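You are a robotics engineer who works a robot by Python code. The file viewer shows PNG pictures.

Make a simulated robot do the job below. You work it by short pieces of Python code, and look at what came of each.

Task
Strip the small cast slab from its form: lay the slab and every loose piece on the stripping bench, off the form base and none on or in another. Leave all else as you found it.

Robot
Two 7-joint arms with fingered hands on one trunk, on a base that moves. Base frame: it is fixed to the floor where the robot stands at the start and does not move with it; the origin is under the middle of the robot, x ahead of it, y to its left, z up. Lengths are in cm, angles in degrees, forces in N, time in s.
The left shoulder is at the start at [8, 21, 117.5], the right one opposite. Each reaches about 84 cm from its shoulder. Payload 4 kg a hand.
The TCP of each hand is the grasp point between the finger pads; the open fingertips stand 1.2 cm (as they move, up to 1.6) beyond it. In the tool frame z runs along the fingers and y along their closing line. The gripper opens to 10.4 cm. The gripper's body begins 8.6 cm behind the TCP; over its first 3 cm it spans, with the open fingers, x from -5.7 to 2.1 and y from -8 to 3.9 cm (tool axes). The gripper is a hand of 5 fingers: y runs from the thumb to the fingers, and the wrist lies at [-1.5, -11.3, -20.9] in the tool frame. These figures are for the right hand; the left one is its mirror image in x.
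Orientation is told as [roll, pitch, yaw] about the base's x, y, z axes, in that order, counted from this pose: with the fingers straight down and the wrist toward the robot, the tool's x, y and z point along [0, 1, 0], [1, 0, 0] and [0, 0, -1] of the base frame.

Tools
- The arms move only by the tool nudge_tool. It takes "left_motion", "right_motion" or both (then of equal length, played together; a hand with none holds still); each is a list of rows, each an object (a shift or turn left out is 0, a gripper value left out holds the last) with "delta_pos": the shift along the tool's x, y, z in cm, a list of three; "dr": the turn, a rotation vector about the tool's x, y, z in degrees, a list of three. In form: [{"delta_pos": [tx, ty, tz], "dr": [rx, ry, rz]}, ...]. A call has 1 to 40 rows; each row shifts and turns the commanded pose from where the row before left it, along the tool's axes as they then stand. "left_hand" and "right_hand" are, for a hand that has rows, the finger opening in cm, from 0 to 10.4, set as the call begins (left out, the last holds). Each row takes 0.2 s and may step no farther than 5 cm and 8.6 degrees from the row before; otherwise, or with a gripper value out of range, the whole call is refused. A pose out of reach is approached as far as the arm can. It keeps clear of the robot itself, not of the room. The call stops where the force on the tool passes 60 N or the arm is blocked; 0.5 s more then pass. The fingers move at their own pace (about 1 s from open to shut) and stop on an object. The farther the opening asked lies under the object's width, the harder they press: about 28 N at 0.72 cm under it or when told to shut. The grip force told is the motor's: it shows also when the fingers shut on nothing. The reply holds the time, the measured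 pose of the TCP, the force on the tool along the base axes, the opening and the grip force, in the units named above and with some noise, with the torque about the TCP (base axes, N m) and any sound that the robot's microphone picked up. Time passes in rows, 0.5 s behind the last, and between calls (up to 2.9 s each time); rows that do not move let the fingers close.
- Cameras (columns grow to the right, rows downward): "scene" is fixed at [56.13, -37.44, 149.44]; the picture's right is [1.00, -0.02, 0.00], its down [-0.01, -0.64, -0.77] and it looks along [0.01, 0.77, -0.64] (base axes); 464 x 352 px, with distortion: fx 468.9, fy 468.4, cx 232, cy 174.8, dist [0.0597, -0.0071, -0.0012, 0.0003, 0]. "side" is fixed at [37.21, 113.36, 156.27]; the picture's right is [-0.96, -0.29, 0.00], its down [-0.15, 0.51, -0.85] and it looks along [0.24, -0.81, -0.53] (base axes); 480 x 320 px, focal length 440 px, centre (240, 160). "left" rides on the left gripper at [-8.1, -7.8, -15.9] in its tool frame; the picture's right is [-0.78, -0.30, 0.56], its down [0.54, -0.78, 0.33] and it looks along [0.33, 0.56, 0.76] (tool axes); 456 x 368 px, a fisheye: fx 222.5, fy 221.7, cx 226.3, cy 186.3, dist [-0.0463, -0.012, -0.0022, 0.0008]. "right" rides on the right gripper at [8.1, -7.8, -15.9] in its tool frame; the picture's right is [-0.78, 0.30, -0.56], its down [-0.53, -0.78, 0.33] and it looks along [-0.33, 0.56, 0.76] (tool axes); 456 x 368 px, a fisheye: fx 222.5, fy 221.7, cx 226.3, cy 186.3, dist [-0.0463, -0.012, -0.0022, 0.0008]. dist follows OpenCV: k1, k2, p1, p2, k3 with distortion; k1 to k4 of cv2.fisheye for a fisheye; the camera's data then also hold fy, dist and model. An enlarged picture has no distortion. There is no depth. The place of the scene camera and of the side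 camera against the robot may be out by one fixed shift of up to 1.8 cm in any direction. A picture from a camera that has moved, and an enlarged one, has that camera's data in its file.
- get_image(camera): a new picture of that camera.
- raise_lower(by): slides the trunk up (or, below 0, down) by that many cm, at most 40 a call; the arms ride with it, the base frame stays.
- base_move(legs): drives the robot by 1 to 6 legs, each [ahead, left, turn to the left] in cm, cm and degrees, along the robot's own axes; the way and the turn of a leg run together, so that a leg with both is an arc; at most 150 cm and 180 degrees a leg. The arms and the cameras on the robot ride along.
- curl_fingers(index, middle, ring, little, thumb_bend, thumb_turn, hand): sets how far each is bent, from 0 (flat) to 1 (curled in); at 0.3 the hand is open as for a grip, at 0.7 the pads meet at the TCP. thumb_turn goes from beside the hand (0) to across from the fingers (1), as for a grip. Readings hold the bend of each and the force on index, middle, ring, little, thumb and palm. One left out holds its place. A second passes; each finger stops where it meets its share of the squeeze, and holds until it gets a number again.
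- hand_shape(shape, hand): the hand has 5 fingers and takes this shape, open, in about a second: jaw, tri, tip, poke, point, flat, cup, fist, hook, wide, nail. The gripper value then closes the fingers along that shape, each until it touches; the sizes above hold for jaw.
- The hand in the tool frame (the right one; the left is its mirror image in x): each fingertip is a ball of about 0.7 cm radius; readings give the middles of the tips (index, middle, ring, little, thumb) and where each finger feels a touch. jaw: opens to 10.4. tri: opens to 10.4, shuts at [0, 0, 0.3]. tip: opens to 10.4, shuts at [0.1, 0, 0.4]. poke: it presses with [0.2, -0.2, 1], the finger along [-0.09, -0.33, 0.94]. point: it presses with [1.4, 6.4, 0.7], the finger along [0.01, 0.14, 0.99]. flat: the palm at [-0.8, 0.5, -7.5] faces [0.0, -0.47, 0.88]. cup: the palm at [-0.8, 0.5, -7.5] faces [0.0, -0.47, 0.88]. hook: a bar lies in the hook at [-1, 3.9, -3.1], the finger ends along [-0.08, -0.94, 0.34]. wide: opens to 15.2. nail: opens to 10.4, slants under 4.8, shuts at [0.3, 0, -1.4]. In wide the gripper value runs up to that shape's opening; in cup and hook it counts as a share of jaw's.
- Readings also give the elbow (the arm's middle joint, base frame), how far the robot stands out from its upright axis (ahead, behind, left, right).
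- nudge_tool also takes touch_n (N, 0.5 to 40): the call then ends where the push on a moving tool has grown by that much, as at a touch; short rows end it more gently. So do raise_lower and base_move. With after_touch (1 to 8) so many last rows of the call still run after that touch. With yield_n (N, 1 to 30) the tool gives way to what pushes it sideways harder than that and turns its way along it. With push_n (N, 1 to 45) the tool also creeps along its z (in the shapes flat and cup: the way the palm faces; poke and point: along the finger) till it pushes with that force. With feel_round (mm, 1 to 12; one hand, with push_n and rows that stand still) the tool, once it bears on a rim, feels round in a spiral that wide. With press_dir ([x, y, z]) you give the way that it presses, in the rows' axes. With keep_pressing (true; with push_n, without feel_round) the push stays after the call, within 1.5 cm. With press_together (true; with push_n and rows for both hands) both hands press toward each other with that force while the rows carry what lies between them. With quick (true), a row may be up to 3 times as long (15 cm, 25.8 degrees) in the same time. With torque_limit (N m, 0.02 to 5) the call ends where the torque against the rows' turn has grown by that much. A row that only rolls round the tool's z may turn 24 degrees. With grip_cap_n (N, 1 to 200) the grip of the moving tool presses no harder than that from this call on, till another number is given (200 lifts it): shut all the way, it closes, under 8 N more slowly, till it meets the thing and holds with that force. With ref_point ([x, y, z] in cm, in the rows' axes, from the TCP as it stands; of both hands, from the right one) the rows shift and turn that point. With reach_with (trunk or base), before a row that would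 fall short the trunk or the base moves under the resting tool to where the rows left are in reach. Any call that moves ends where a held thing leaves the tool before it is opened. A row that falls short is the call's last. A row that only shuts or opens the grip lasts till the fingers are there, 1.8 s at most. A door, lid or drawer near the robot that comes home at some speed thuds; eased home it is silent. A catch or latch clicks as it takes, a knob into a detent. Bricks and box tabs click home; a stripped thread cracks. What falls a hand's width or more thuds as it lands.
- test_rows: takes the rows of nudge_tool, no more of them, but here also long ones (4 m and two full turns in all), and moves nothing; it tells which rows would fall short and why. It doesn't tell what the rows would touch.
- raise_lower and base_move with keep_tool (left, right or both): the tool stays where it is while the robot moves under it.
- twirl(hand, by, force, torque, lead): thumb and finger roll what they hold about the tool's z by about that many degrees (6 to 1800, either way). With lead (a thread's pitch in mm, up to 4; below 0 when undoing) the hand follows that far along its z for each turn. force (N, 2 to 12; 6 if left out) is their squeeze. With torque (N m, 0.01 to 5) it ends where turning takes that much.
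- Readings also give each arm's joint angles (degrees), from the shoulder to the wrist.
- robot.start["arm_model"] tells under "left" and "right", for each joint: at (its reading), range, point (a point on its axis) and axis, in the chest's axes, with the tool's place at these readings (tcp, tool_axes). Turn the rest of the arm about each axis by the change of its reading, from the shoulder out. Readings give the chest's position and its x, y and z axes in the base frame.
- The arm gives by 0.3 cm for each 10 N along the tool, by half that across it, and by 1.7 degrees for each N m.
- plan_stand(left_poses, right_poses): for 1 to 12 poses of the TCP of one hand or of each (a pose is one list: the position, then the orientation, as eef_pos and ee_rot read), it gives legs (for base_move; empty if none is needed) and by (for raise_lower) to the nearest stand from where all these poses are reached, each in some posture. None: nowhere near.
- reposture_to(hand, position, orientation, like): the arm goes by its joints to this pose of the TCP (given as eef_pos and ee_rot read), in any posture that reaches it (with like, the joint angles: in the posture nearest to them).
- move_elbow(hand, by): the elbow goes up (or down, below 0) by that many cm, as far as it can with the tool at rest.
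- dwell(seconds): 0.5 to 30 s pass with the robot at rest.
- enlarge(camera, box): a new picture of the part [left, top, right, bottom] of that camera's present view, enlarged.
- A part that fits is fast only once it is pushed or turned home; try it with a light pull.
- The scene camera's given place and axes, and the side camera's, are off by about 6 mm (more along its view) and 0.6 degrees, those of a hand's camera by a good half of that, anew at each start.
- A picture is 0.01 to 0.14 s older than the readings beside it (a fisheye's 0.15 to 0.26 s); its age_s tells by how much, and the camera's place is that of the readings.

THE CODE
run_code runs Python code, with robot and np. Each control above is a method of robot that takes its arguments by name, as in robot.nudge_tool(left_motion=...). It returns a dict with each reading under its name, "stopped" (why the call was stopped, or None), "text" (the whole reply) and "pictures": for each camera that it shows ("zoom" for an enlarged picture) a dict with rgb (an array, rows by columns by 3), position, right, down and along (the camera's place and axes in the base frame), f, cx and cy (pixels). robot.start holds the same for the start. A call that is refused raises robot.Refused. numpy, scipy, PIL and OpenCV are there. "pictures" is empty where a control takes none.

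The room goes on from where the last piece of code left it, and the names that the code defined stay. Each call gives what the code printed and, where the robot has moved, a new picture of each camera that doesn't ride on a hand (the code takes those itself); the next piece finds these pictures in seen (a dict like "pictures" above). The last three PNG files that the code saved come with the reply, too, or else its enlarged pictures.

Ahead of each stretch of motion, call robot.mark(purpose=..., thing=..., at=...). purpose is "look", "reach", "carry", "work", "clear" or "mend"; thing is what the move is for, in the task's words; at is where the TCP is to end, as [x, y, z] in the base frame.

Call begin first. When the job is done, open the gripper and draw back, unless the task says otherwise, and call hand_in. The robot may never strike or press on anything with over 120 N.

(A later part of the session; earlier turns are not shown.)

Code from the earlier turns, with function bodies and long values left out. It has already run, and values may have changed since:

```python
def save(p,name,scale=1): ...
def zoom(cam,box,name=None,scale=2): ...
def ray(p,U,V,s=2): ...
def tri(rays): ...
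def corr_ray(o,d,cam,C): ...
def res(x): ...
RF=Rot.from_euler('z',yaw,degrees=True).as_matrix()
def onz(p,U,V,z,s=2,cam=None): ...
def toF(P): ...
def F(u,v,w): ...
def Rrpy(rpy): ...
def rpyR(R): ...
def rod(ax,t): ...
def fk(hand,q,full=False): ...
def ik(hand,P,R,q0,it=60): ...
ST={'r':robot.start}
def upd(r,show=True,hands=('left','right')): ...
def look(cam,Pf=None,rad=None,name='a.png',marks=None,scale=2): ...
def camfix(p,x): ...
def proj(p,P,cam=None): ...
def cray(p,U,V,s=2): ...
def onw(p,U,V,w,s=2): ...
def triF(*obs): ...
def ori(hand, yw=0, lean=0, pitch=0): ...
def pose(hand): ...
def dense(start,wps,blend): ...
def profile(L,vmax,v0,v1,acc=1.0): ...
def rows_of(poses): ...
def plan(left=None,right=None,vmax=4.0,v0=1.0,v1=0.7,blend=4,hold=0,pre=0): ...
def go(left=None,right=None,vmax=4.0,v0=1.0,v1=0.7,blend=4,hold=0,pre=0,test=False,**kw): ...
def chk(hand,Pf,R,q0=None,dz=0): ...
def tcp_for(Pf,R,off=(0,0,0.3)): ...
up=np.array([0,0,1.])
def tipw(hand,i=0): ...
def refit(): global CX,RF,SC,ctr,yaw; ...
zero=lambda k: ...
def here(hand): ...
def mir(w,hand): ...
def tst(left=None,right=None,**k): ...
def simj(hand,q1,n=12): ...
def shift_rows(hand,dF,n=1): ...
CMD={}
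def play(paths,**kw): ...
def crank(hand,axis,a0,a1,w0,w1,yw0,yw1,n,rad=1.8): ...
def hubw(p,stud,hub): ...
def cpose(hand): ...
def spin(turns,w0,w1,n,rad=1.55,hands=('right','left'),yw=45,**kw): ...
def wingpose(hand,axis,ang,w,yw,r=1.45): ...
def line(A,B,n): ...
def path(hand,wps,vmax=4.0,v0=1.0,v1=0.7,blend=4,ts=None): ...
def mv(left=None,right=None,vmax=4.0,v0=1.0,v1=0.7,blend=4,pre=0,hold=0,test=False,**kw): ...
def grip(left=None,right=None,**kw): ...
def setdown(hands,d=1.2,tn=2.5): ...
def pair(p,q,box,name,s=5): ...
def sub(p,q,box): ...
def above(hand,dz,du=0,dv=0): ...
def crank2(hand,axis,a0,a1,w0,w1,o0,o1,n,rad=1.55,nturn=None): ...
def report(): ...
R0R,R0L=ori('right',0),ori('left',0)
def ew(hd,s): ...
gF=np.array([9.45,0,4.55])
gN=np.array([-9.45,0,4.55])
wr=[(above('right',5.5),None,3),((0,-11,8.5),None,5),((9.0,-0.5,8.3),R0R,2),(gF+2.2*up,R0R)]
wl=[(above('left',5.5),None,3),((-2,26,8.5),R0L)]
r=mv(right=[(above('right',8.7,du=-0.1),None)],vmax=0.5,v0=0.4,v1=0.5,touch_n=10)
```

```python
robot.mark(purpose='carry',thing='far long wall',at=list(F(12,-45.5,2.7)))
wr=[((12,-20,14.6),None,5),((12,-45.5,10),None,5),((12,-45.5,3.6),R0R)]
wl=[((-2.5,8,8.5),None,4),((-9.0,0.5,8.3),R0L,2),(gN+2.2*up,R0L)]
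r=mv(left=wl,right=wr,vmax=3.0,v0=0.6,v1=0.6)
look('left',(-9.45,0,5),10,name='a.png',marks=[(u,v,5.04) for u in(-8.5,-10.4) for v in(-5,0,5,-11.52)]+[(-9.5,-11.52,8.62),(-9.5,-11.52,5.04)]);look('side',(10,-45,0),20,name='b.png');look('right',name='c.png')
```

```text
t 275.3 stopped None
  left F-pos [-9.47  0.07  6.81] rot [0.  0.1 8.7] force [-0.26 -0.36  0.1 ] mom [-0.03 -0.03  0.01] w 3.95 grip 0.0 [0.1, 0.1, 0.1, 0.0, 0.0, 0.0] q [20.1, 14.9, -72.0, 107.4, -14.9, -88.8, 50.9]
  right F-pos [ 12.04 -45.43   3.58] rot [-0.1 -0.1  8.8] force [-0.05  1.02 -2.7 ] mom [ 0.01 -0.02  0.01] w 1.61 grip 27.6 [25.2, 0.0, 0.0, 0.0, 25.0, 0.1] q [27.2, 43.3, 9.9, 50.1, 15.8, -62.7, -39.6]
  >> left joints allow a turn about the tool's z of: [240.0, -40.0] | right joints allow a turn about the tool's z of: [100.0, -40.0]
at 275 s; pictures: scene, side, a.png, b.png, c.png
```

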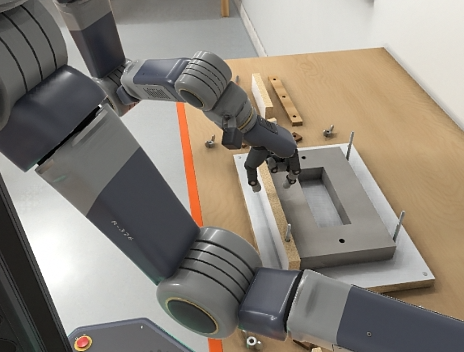

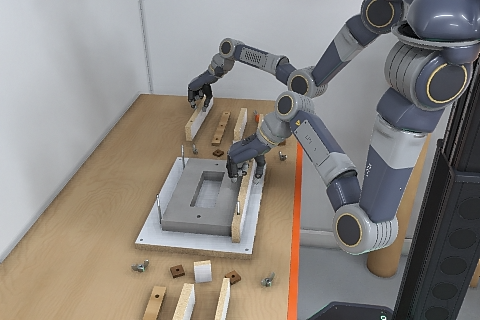

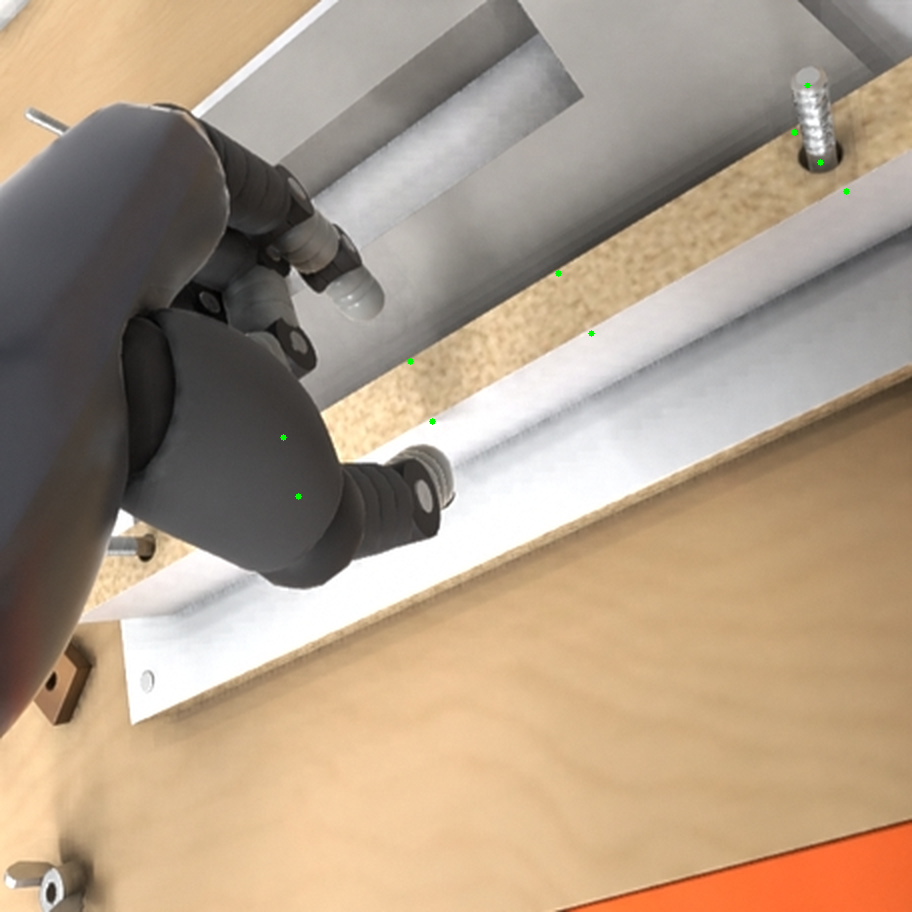

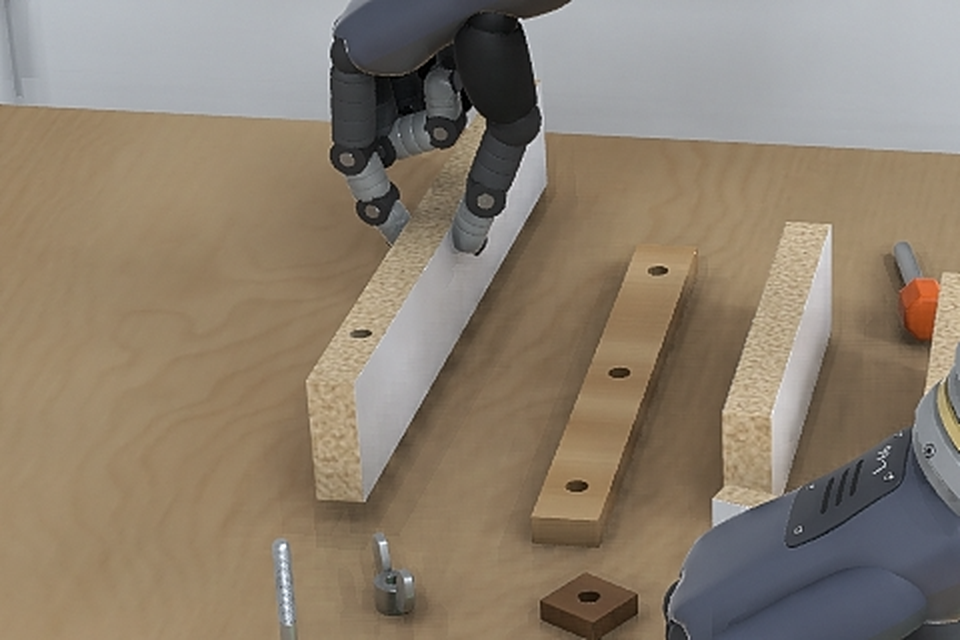

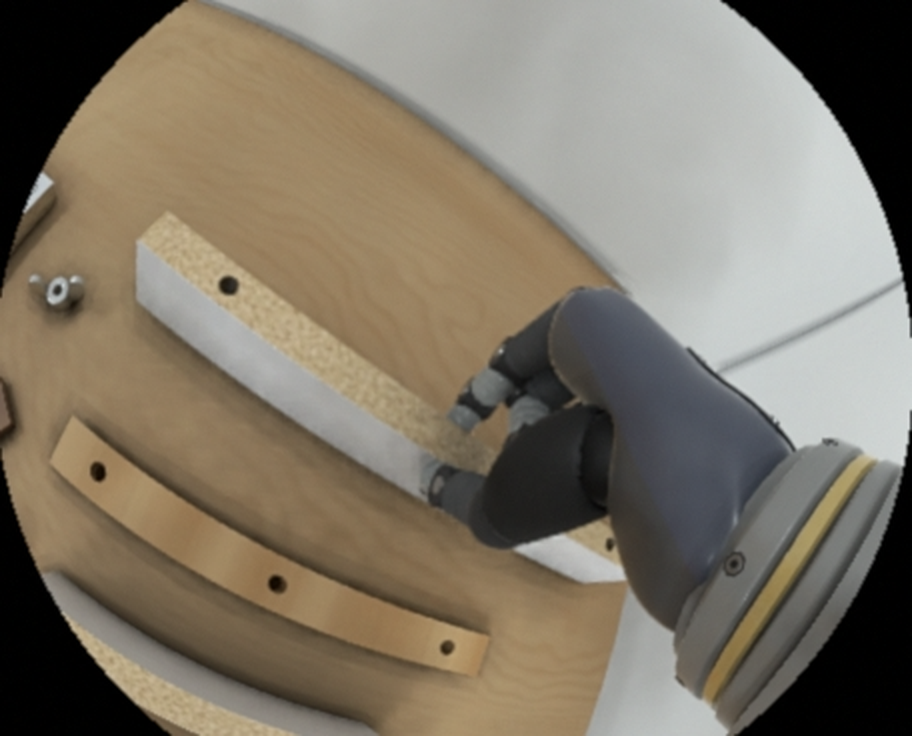

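```python
r=mv(left=[(above('left',-2.25,du=0.04,dv=-0.05),R0L)],right=[(above('right',-0.95),None)],vmax=0.5,v0=0.5,v1=0.25,touch_n=6)
look('side',(10,-45,0),20,name='b.png');look('left',(-9.45,0,4.5),6,name='a.png')
```

```text
t 276.7 stopped None
  left F-pos [-9.54 -0.11  4.69] rot [0.  0.1 8.7] force [ 0.02 -0.51 -0.4 ] mom [-0.06 -0.    0.03] w 3.95 grip 0.1 [0.0, 0.0, 0.0, 0.0, 0.0, 0.1] q [22.4, 11.4, -73.2, 104.4, -17.6, -84.0, 50.4]
  right F-pos [ 11.87 -45.75   2.61] rot [-0.1 -0.1  8.8] force [ 0.65 -0.4  -1.4 ] mom [-0.02  0.03  0.02] w 1.61 grip 28.0 [25.2, 0.0, 0.1, 0.1, 25.0, 0.0] q [27.5, 43.1, 10.0, 48.7, 16.2, -61.2, -40.5]
  >> left joints allow a turn about the tool's z of: [240.0, -50.0] | right joints allow a turn about the tool's z of: [100.0, -40.0]
at 277 s; pictures: scene, side, b.png, a.png
```

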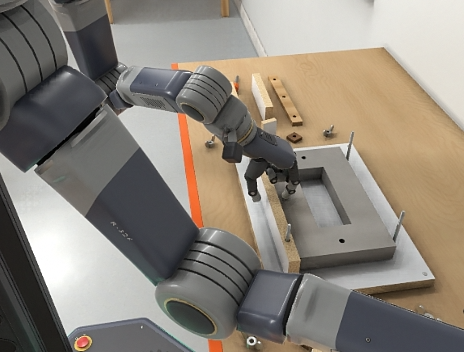

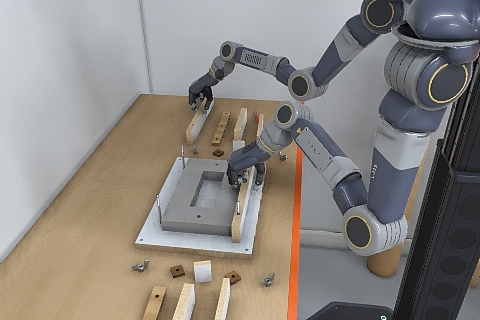

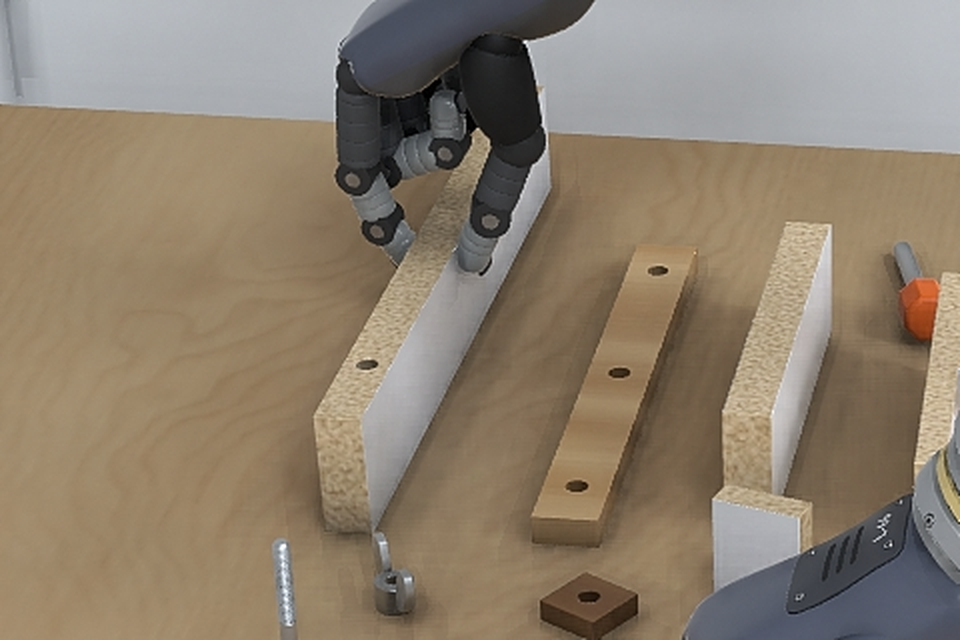

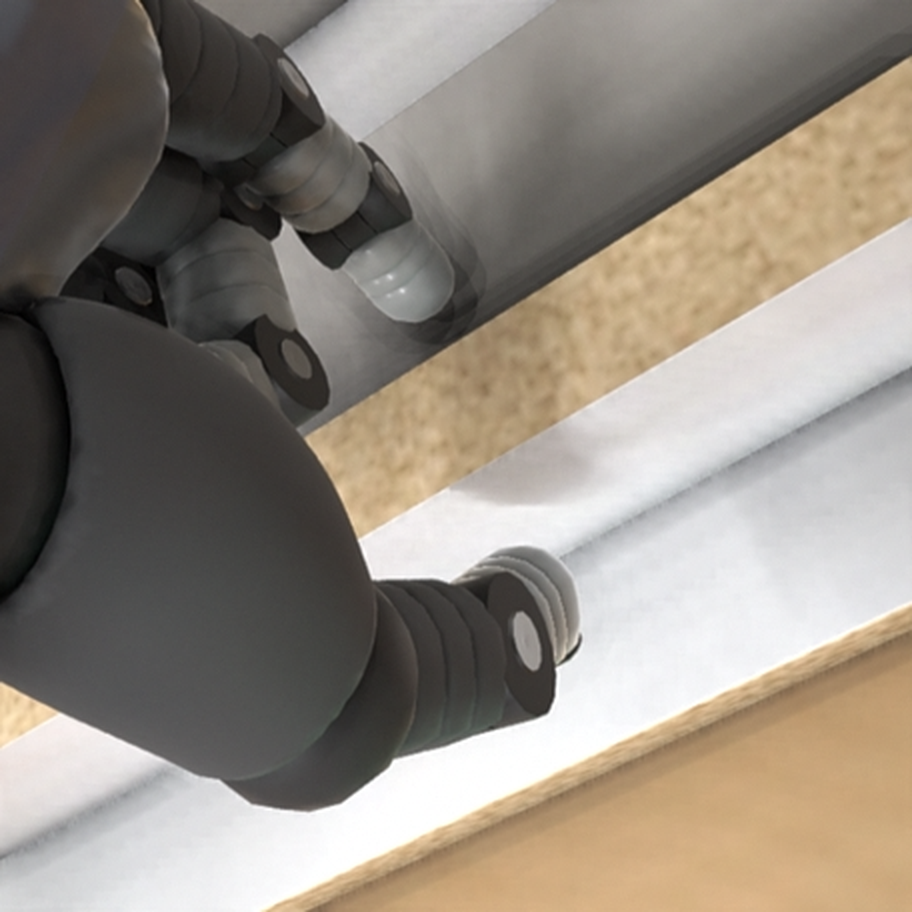

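```python
r=mv(left=[(above('left',-0.12,du=0.1,dv=0.08),R0L)],right=[(above('right',-0.2),None)],vmax=0.12,v0=0.12,v1=0.12,touch_n=5)
robot.mark(purpose='work',thing='near long wall',at=list(F(-9.5,0,14.7)))
if r['right_wrist_force'][2]>-1.2:
    r=grip(0,4.0,grip_cap_n=28)
    print(r['left_touch'],r['left_fingertips'])
look('side',(10,-45,0),20,name='b.png');look('left',(-9.45,0,4.5),6,name='a.png')
```

```text
t 277.5 stopped None
  left F-pos [-9.26  0.01  4.46] rot [0.  0.1 8.7] force [-0.05 -1.61  0.5 ] mom [-0.02  0.    0.03] w 3.95 grip 0.0 [0.0, 0.0, 0.0, 0.0, 0.1, 0.0] q [23.1, 11.0, -73.2, 104.2, -17.7, -83.4, 49.9]
  right F-pos [ 11.88 -45.74   2.59] rot [-0.2 -0.1  8.8] force [-0.59 -0.52 -0.4 ] mom [-0.04 -0.02  0.  ] w 1.61 grip 28.0 [25.1, 0.1, 0.0, 0.1, 25.5, 0.0] q [27.4, 43.1, 10.0, 48.5, 16.2, -61.0, -40.5]
  >> left joints allow a turn about the tool's z of: [240.0, -50.0] | right joints allow a turn about the tool's z of: [100.0, -40.0]
t 279.4 stopped None
  left F-pos [-9.24  0.04  4.43] rot [0.  0.1 8.8] force [ 0.18  0.48 -0.3 ] mom [0.02 0.02 0.05] w 1.23 grip 28.4 [26.6, 0.0, 0.0, 0.1, 26.4, 0.0] q [23.1, 11.0, -73.2, 104.2, -17.8, -83.4, 49.9]
  right F-pos [ 11.95 -45.65   2.66] rot [-0.1 -0.1  8.8] force [-0.39 -0.55  0.8 ] mom [ 0.02 -0.   -0.03] w 4.23 grip 0.1 [0.0, 0.0, 0.0, 0.0, 0.0, 0.0] q [27.4, 43.1, 10.0, 48.4, 16.2, -61.0, -40.5]
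  >> left joints allow a turn about the tool's z of: [240.0, -50.0] | right joints allow a turn about the tool's z of: [100.0, -40.0]
[[-0.07, 0.91, 0.43], None, None, None, [-0.1, -0.96, 0.24]] [[-0.1, 1.15, 0.47], [0.96, -0.29, -5.37], [2.54, -0.68, -6.1], [3.54, -0.78, -6.72], [-0.17, -1.55, 0.24]]
at 279 s; pictures: scene, side, b.png, a.png
```

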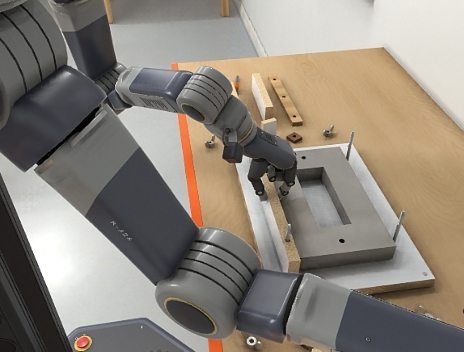

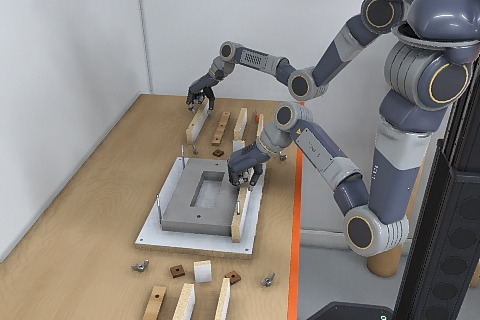

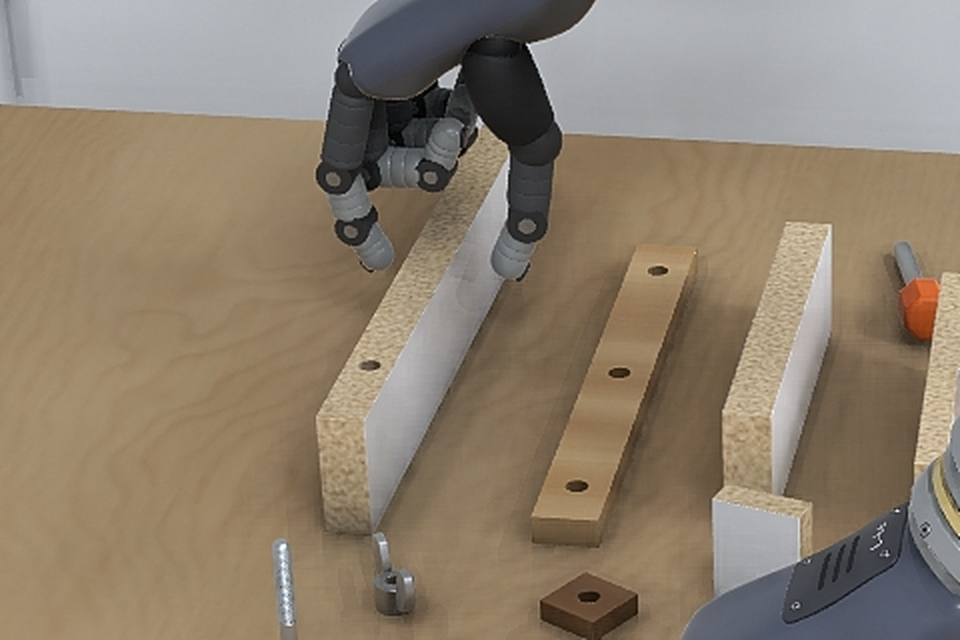

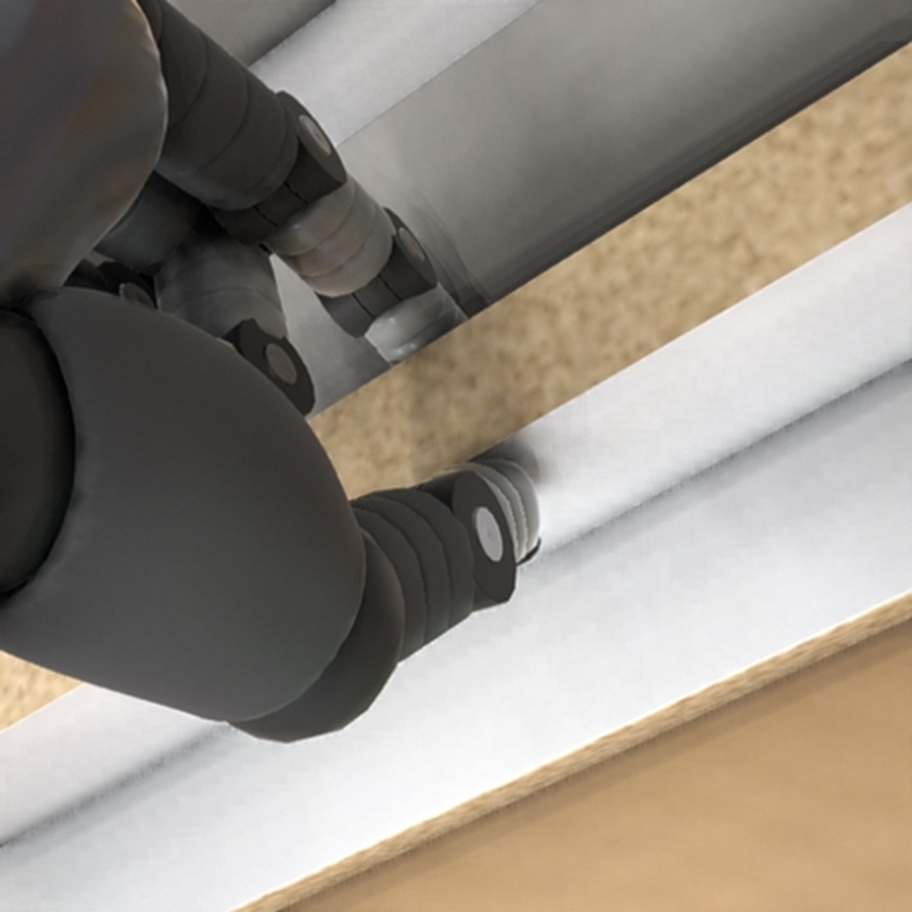

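```python
r=mv(left=[(above('left',10.3,du=-0.08),None)],right=[(above('right',6.0),None)],vmax=0.5,v0=0.15,v1=0.5,touch_n=18)
look('scene',(-9.5,0,9),20,name='a.png');look('side',(-9.5,0,9),20,name='b.png')
```

```text
t 284.3 stopped None
  left F-pos [-9.36  0.1  14.76] rot [0.  0.1 8.7] force [-1.27  0.3  -3.1 ] mom [ 0.01 -0.   -0.03] w 1.19 grip 27.6 [25.3, 0.0, 0.0, 0.0, 25.0, 0.0] q [8.7, 28.0, -62.7, 114.3, -5.3, -105.2, 53.1]
  right F-pos [ 11.96 -45.69   8.47] rot [-0.1 -0.1  8.8] force [-1.16 -0.33  0.  ] mom [-0.02  0.01 -0.01] w 4.23 grip 0.0 [0.0, 0.0, 0.0, 0.0, 0.0, 0.1] q [27.3, 45.1, 9.4, 56.5, 14.7, -70.4, -36.8]
  >> left joints allow a turn about the tool's z of: [250.0, -20.0] | right joints allow a turn about the tool's z of: [110.0, -50.0]
at 284 s; pictures: scene, side, a.png, b.png
```

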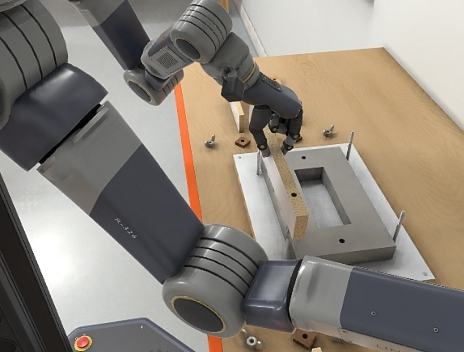

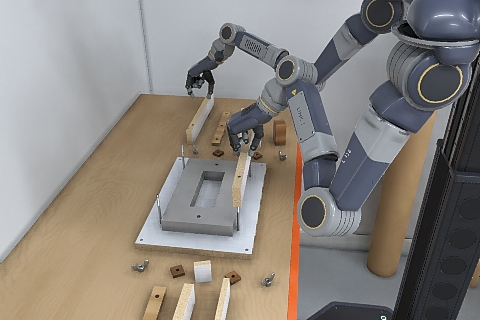

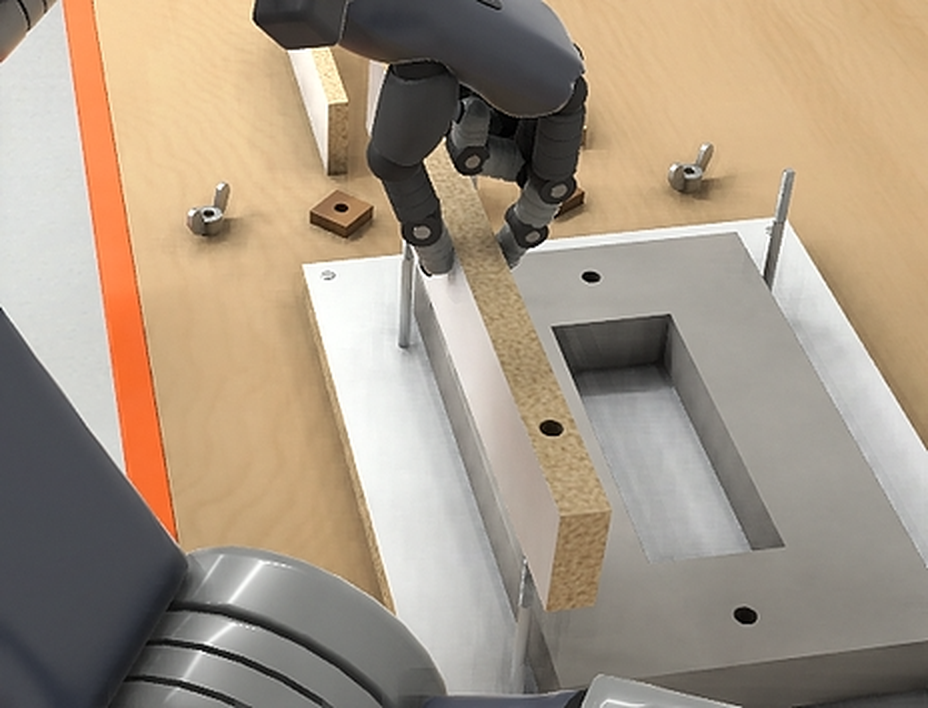

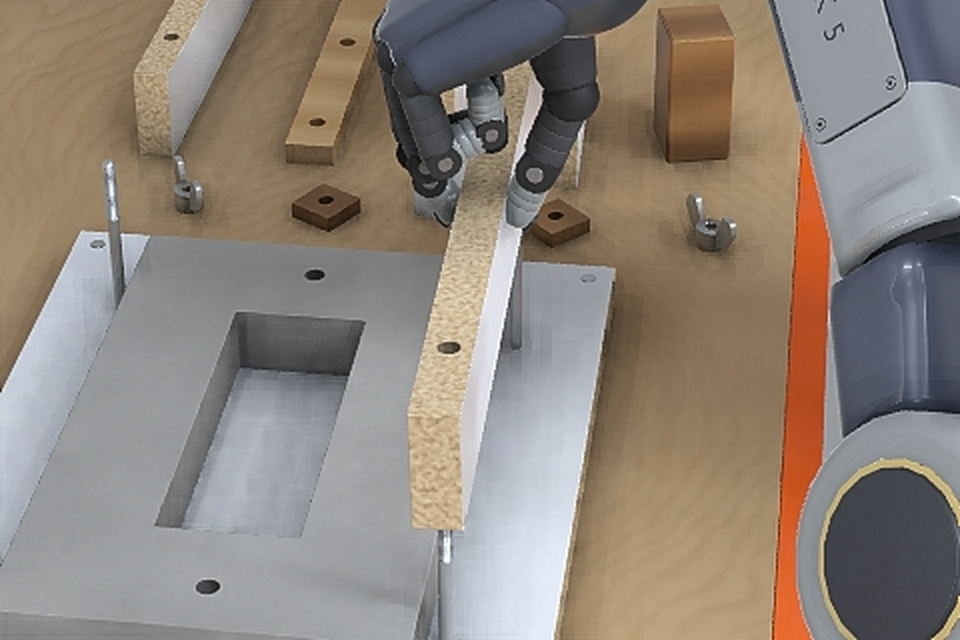

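```python
print(ori('right',90,25).T@RF)  # rows: tool axes in F
print({k:v for k,v in robot.start['arm_model']['right'].items()} if isinstance(robot.start['arm_model']['right'],dict) else robot.start['arm_model']['right'])
for lean in (0,15,25):
  for D in (0,8,12,16):
    out=[]
    for hd,s in(('right',-1),):
        R=ori(hd,90,lean)
        for P in ((0,s*11,2.0),(0,s*11,12),(24.5,s*11,12),(24.5,s*11,0.2)):
            q,er,mg,el=chk(hd,(P[0]-D,P[1],P[2]),R,q0=[7,31,0,70,38,-100,-88]);out.append((round(er,1),round(mg),np.round(q).astype(int).tolist(),np.round(el+[D,0,0]).astype(int).tolist()))
    print(lean,D);[print('   ',o) for o in out]
```

```text
[[-0.91  0.   -0.42]
 [ 0.    1.    0.  ]
 [ 0.42 -0.   -0.91]]
{'at': [-48.0, 46.05, 23.05, 113.64, -35.64, -115.24, -1.22], 'range': [[-107.0, 107.0], [-66.0, 124.0], [-147.0, 147.0], [2.0, 147.0], [-164.0, 164.0], [-115.0, 115.0], [-172.0, 172.0]], 'point': [[7.75, -21.18, 7.0], [7.76, -21.17, 0.0], [12.11, -16.34, -6.24], [20.82, -5.51, -22.1], [23.81, -6.86, -12.86], [33.26, -7.29, 5.22], [37.48, -7.28, -0.36]], 'axis': [[0.002, 0.0014, -1.0], [0.7431, -0.6691, 0.0006], [0.4831, 0.536, -0.6923], [0.5026, -0.8173, -0.282], [0.4631, -0.021, 0.8861], [-0.017, -0.9997, -0.0148], [0.6041, 0.0015, -0.7969]], 'slides': [False, False, False, False, False, False, False], 'tcp': [44.66, -5.75, -15.67], 'tool_axes': [[0.0, 1.0, 0.002], [1.0, 0.0, 0.0029], [0.0029, 0.002, -1.0]]}
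0 0
    (np.float64(0.0), 32, [29, 37, -48, 67, 62, -83, -76], [-27, -31, 20])
    (np.float64(0.0), 35, [39, 56, -71, 78, 84, -80, -60], [-23, -39, 27])
    (np.float64(35.9), 0, [1, 99, -1, 2, 40, -72, -104], [-11, -22, 47])
    (np.float64(54.7), 0, [1, 96, 2, 2, 42, -58, -117], [-11, -22, 45])
0 8
    (np.float64(0.0), 22, [35, 19, -44, 87, 50, -93, -76], [-27, -28, 16])
    (np.float64(0.0), 36, [53, 52, -81, 97, 81, -79, -52], [-21, -41, 26])
    (np.float64(5.4), 0, [1, 81, -4, 2, 41, -80, -98], [-4, -22, 38])
    (np.float64(16.3), 0, [1, 76, -1, 2, 41, -69, -107], [-5, -22, 35])
0 12
    (np.float64(0.0), 16, [24, 8, -26, 95, 41, -99, -81], [-27, -24, 14])
    (np.float64(0.0), 35, [60, 48, -85, 106, 78, -80, -49], [-20, -42, 24])
    (np.float64(0.0), 28, [11, 65, -35, 33, 68, -87, -82], [-3, -28, 30])
    (np.float64(0.1), 0, [1, 66, -3, 2, 41, -73, -104], [-3, -22, 30])
0 16
    (np.float64(0.0), 14, [4, 0, -3, 103, 38, -101, -83], [-27, -22, 14])
    (np.float64(0.0), 21, [66, 31, -81, 115, 66, -94, -52], [-21, -37, 19])
    (np.float64(0.0), 31, [22, 61, -53, 51, 80, -84, -73], [-2, -32, 29])
    (np.float64(0.0), 32, [9, 50, -25, 34, 56, -80, -91], [-4, -26, 24])
15 0
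    (np.float64(0.0), 33, [23, 21, -29, 81, 46, -82, -88], [-33, -26, 16])
    (np.float64(0.0), 33, [41, 40, -59, 91, 63, -82, -67], [-28, -35, 21])
    (np.float64(12.1), 0, [1, 85, -1, 2, 41, -67, -108], [-12, -22, 40])
    (np.float64(12.6), 0, [1, 75, 0, 2, 42, -60, -114], [-13, -22, 34])
15 8
    (np.float64(0.0), 27, [12, 5, -11, 98, 38, -88, -92], [-33, -22, 14])
    (np.float64(0.0), 20, [45, 20, -52, 109, 50, -95, -70], [-28, -29, 16])
    (np.float64(0.0), 37, [10, 60, -28, 40, 59, -78, -89], [-9, -27, 28])
    (np.float64(0.0), 15, [3, 58, -10, 17, 49, -66, -109], [-9, -23, 27])
15 12
    (np.float64(0.0), 27, [-1, -3, 3, 105, 37, -88, -93], [-33, -22, 15])
    (np.float64(0.0), 12, [27, 7, -27, 117, 41, -103, -77], [-28, -23, 14])
    (np.float64(0.0), 36, [19, 54, -39, 56, 64, -79, -81], [-8, -30, 25])
    (np.float64(0.0), 38, [9, 46, -21, 40, 53, -70, -99], [-9, -25, 22])
15 16
    (np.float64(0.0), 30, [-15, -12, 15, 112, 40, -85, -92], [-33, -23, 15])
    (np.float64(0.0), 10, [0, -1, 2, 125, 39, -105, -80], [-28, -22, 14])
    (np.float64(0.0), 36, [27, 49, -47, 69, 66, -79, -75], [-6, -33, 24])
    (np.float64(0.0), 42, [14, 37, -26, 55, 52, -73, -94], [-9, -27, 19])
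25 0
    (np.float64(0.0), 39, [16, 13, -17, 87, 41, -76, -98], [-37, -24, 15])
    (np.float64(0.0), 30, [32, 24, -39, 99, 48, -85, -80], [-33, -29, 16])
    (np.float64(0.0), 5, [1, 74, -4, 7, 46, -64, -112], [-13, -22, 34])
    (np.float64(5.0), 0, [1, 69, 1, 2, 45, -54, -122], [-14, -22, 32])
25 8
    (np.float64(0.0), 36, [1, -3, 1, 103, 38, -79, -100], [-37, -22, 15])
    (np.float64(0.0), 20, [18, 6, -17, 115, 39, -95, -86], [-32, -23, 14])
    (np.float64(0.0), 42, [14, 52, -28, 53, 56, -73, -91], [-12, -28, 24])
    (np.float64(0.0), 33, [7, 47, -18, 35, 54, -61, -109], [-13, -25, 22])
25 12
    (np.float64(0.0), 38, [-10, -11, 10, 109, 40, -76, -100], [-37, -23, 15])
    (np.float64(0.0), 19, [1, -2, 1, 123, 38, -96, -87], [-32, -22, 14])
    (np.float64(0.0), 40, [20, 45, -34, 67, 56, -75, -86], [-11, -29, 22])
    (np.float64(0.0), 49, [12, 38, -22, 51, 52, -64, -103], [-13, -26, 19])
25 16
    (np.float64(0.0), 32, [-19, -21, 15, 115, 42, -71, -98], [-37, -25, 17])
    (np.float64(0.0), 17, [-19, -11, 19, 130, 40, -92, -86], [-33, -24, 15])
    (np.float64(0.0), 38, [25, 39, -38, 78, 55, -77, -82], [-10, -30, 20])
    (np.float64(0.0), 48, [15, 29, -23, 64, 49, -67, -100], [-13, -26, 17])
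at 284 s; pictures: none, as the robot has not moved
```

```python
print(toF(ST['r']['left_elbow']),toF(ST['r']['right_elbow']))
robot.mark(purpose='carry',thing='near long wall',at=list(F(12,45.5,2.6)))
r=upd(robot.base_move(legs=[[9,0,0]]));CMD.clear()
print(r['robot x, y, heading'],toF(r['left_elbow']),toF(r['right_elbow']))
r=upd(robot.hand_shape(shape='tri',hand='right'),hands=['right']);print(r['right_fingertips'])
```

```text
[-28.66  24.59  17.28] [-23.01 -29.81  21.84]
t 286.1 stopped None
  left F-pos [-0.22  0.27 14.71] rot [0.  0.1 8.8] force [ 0.04 -0.41 -1.7 ] mom [ 0.01 -0.01 -0.01] w 1.19 grip 28.0 [25.1, 0.0, 0.0, 0.0, 25.0, 0.1] q [8.8, 28.0, -62.8, 114.4, -5.3, -105.3, 53.1]
  right F-pos [ 20.93 -45.64   8.43] rot [-0.1  0.   8.9] force [-0.25  0.34 -0.2 ] mom [-0.03  0.   -0.01] w 4.23 grip 0.0 [0.1, 0.1, 0.1, 0.0, 0.0, 0.0] q [27.3, 45.2, 9.4, 56.4, 14.7, -70.7, -36.6]
[32.41, 19.81, 9.2] [-19.74  24.18  17.55] [-14.42 -30.37  21.89]
t 287.0 stopped None
  right F-pos [ 20.81 -45.63   8.5 ] rot [-0.1  0.   8.9] force [ 0.35 -0.36 -0.4 ] mom [ 0.    0.02 -0.01] w 9.54 grip 0.1 [0.0, 0.0, 0.1, 0.0, 0.0, 0.0] q [27.3, 45.3, 9.5, 56.2, 14.7, -70.6, -36.6]
[[0.94, 5.95, 0.37], [-0.92, 5.64, 0.4], [-2.54, -0.65, -5.54], [-3.53, -0.75, -6.24], [0.01, -5.92, 0.23]]
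at 287 s; pictures: scene, side
```

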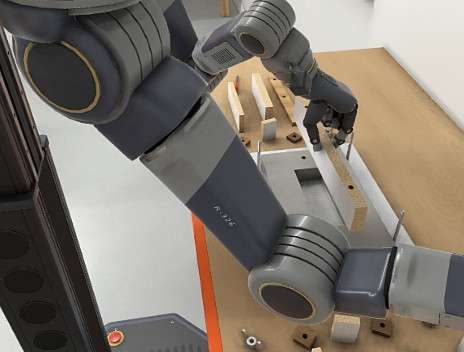

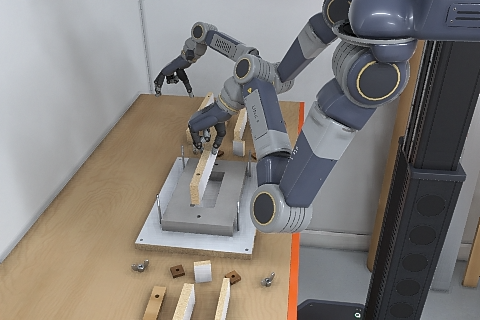

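```python
RsR=ori('right',90,22);RsL=ori('left',90,22)
sR=tcp_for((0,-10.97,1.75),RsR,(0,0,.33));sL=tcp_for((0,10.97,1.75),RsL,(0,0,.33));print(sR,sL)
wl=[((7,28,14.6),None,5),((12,45.5,10),None,5),((12,45.5,3.4),R0L)]
wr=[((5,-26,9),ori('right',55,12),5),((-0.1,-13,8.5),RsR,2.5),(sR+4.0*up,RsR)]
r=mv(left=wl,right=wr,vmax=3.0,v0=0.6,v1=0.6,right_hand=8.6)
SM=[(u,v,3.25) for u in(-8.5,8.5) for v in(-14,14)]+[(u,v,3.25) for u in(-2.95,2.95) for v in(-7.95,7.95)]+[(0,v,3.25) for v in(-14,-11.5,11.5,14)]
if r: look('right',(0,-11,3),11,name='a.png',marks=SM);look('left',name='b.png');print(r['right_fingertips'],toF(r['left_elbow']),toF(r['right_elbow']))
```

```text
[ -0.12 -10.97   2.06] [-0.12 10.97  2.06]
t 294.4 stopped None
  left F-pos [12.1  45.31  3.22] rot [-0.1  0.1  8.8] force [ 0.21  0.07 -1.4 ] mom [-0.01 -0.03  0.01] w 1.19 grip 28.3 [24.9, 0.0, 0.1, 0.0, 25.0, 0.1] q [62.4, 34.4, -41.0, 70.3, 38.1, -63.5, -27.3]
  right F-pos [ -0.09 -10.73   6.2 ] rot [-22.2  -0.1  98.8] force [ 0.11 -0.62 -0.1 ] mom [ 0.02  0.02 -0.01] w 8.42 grip 0.1 [0.0, 0.1, 0.0, 0.0, 0.0, 0.0] q [12.2, -0.2, -10.0, 109.4, 37.8, -88.6, -93.1]
  >> left joints allow a turn about the tool's z of: [70.0, -150.0] | right joints allow a turn about the tool's z of: [70.0, -220.0]
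[[0.9, 5.04, 0.4], [-0.98, 5.03, 0.4], [-2.54, -0.65, -5.54], [-3.53, -0.75, -6.24], [-0.03, -5.14, 0.24]] [-26.53  35.13  18.5 ] [-34.58 -21.34  14.33]
at 294 s; pictures: scene, side, a.png, b.png
```

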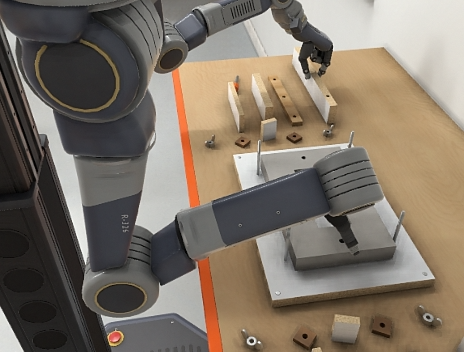

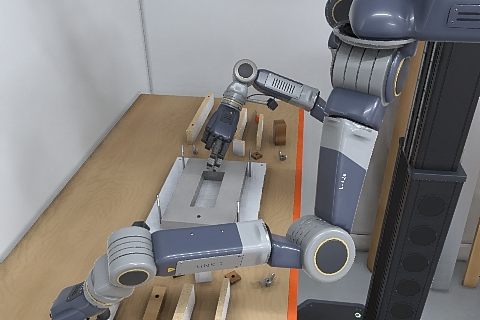

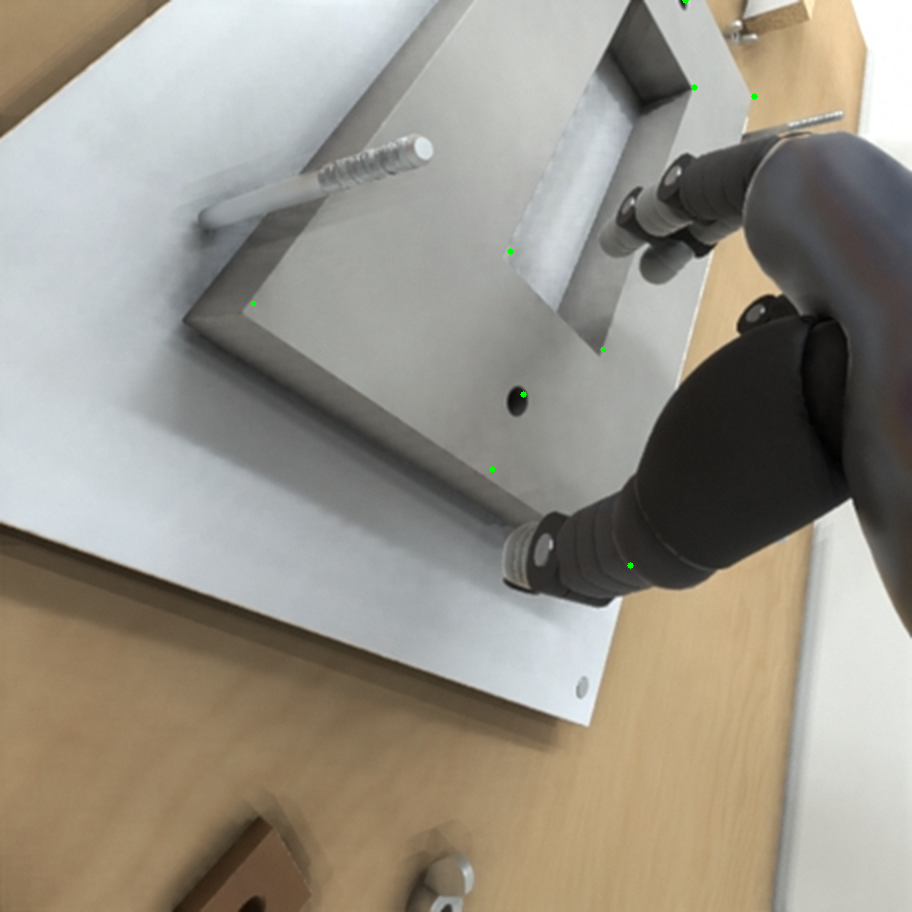

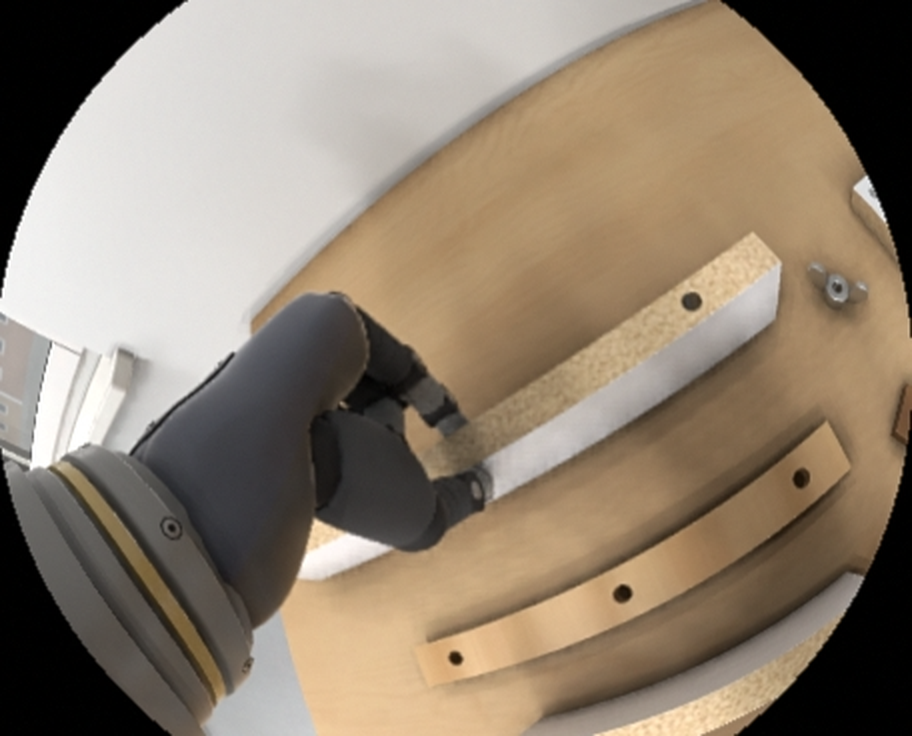

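```python
r=setdown(['left'],1.3,3.5)
if r['stopped'] and r['left_wrist_force'][2]>-1.3 and here('left')[2]<2.75:
    robot.mark(purpose='clear',thing='near long wall',at=list(F(12,45.5,7.5)))
    r=grip(4.0,None)
look('scene',(11,45,0),19,name='a.png');look('left',(11,32,0),9,name='b.png')
```

```text
t 296.0 stopped stopped in row 5 (left hand): the force on the tool changed by as much as was asked; the commanded pose now lies on the row's line, as far along as the tool got
  left F-pos [11.92 45.34  2.7 ] rot [-0.1  0.1  8.8] force [-0.18  0.13 -1.3 ] mom [-0.01  0.    0.04] w 1.19 grip 27.8 [25.2, 0.0, 0.0, 0.0, 25.2, 0.0] q [62.5, 34.0, -40.9, 69.5, 38.2, -62.7, -28.1]
  >> left joints allow a turn about the tool's z of: [70.0, -140.0] | stopped in row 5 (left hand): the force on the tool changed by as much as was asked; the commanded pose now lies on the row's line, as far along as the tool got
at 296 s; pictures: scene, side, a.png, b.png
```

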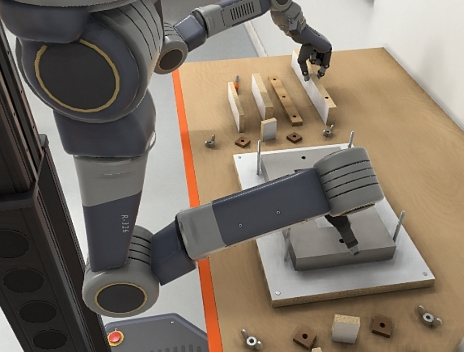

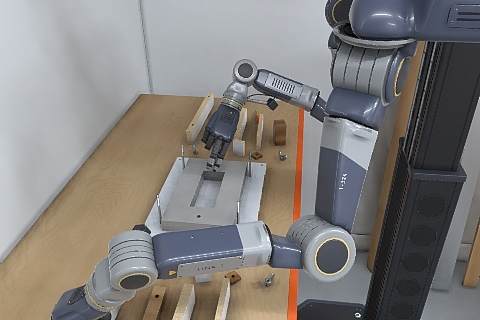

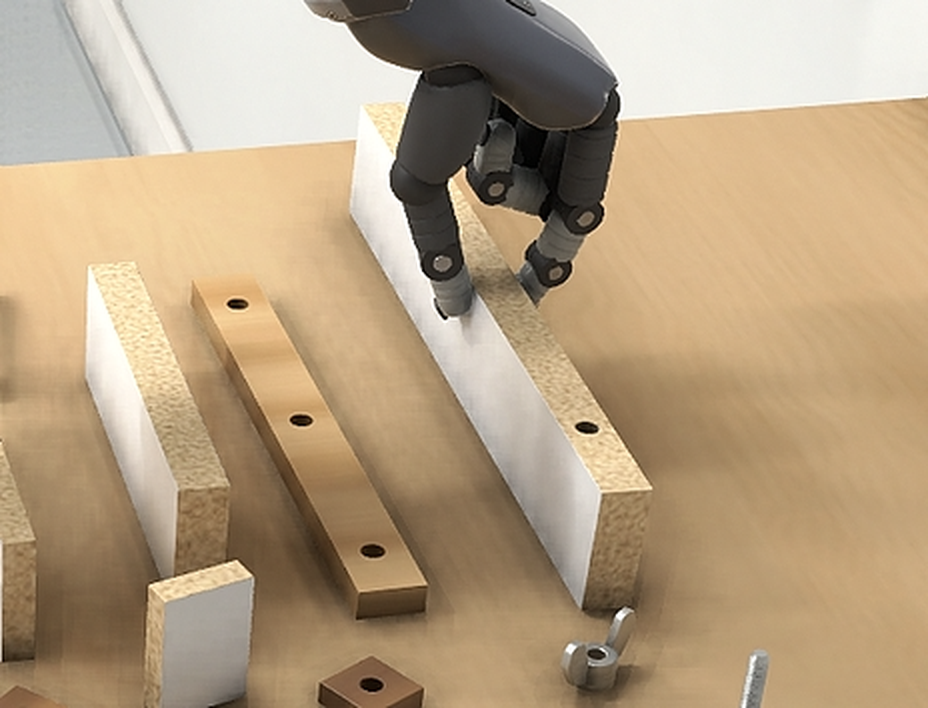

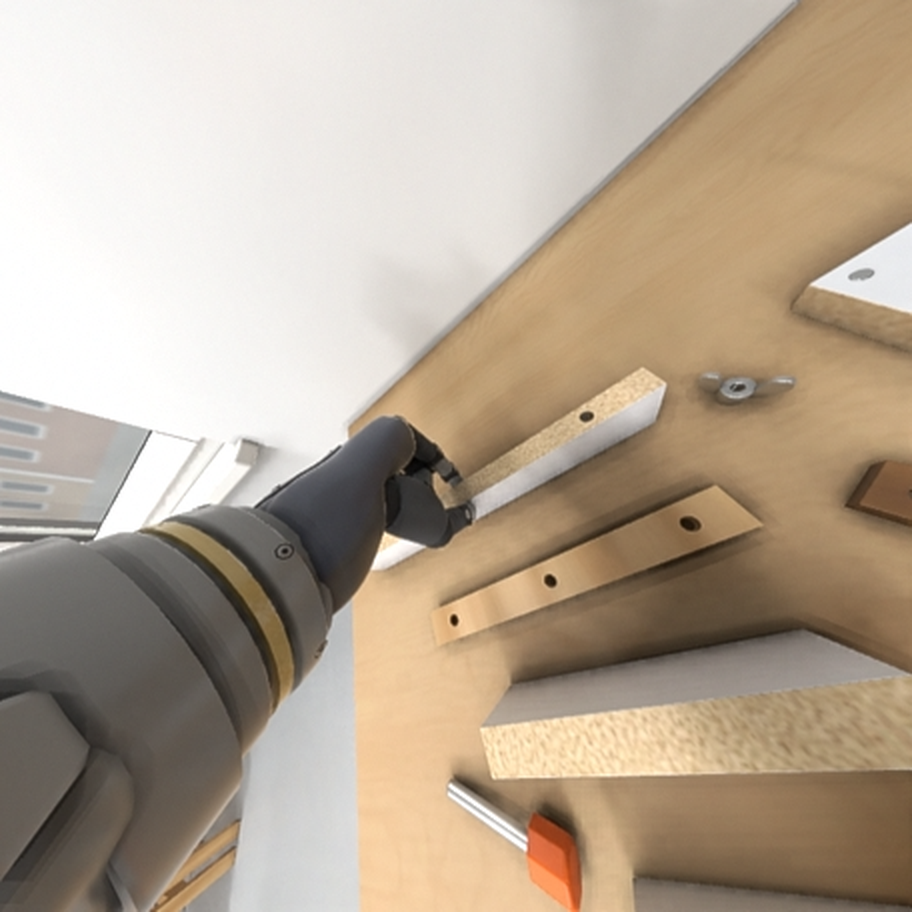

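```python
robot.mark(purpose='clear',thing='near long wall',at=list(F(12,45.5,7.5)))
r=grip(4.0,None)
robot.mark(purpose='reach',thing='slab',at=list(F(*sL)))
wl=[(above('left',6.0),None,3),((4,26,9),ori('left',55,12),5),((-0.1,13,8.5),RsL,2.5),(sL+4.0*up,RsL)]
r=mv(left=wl,vmax=3.2,v0=0.8,v1=0.7)
if r and r['stopped'] is None:
    r=upd(robot.hand_shape(shape='tri',hand='left'),hands=['left']);print(r['left_fingertips'],toF(r['left_elbow']))
look('left',(0,11,3),11,name='a.png',marks=SM);look('right',(0,-11,3),11,name='b.png',marks=SM)
```

```text
t 297.5 stopped None
  left F-pos [11.91 45.35  2.7 ] rot [-0.1  0.1  8.8] force [0.56 0.32 0.1 ] mom [0.03 0.02 0.02] w 4.03 grip 0.1 [0.0, 0.0, 0.0, 0.0, 0.0, 0.0] q [62.5, 34.0, -40.9, 69.5, 38.2, -62.7, -28.2]
  >> left joints allow a turn about the tool's z of: [70.0, -140.0]
t 302.9 stopped None
  left F-pos [ 0.02 11.09  5.97] rot [ 22.1   0.1 -81.2] force [-0.1   0.02  0.2 ] mom [ 0.03 -0.02  0.02] w 4.05 grip 0.0 [0.0, 0.0, 0.1, 0.1, 0.1, 0.1] q [68.6, 1.6, -66.4, 108.2, 39.2, -88.6, -93.7]
  >> left joints allow a turn about the tool's z of: [220.0, -100.0]
t 303.8 stopped None
  left F-pos [ 0.02 11.1   5.97] rot [ 22.1   0.1 -81.2] force [-0.17  0.23  0.4 ] mom [ 0.03 -0.01  0.02] w 9.49 grip 0.0 [0.0, 0.0, 0.0, 0.0, 0.1, 0.0] q [68.7, 1.6, -66.4, 108.2, 39.2, -88.6, -93.7]
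[[-0.78, 5.7, 0.32], [0.86, 5.33, 0.42], [2.5, -0.69, -5.6], [3.63, -0.93, -6.14], [0.01, -6.01, 0.19]] [-34.37  21.08  14.68]
at 304 s; pictures: scene, side, a.png, b.png
```

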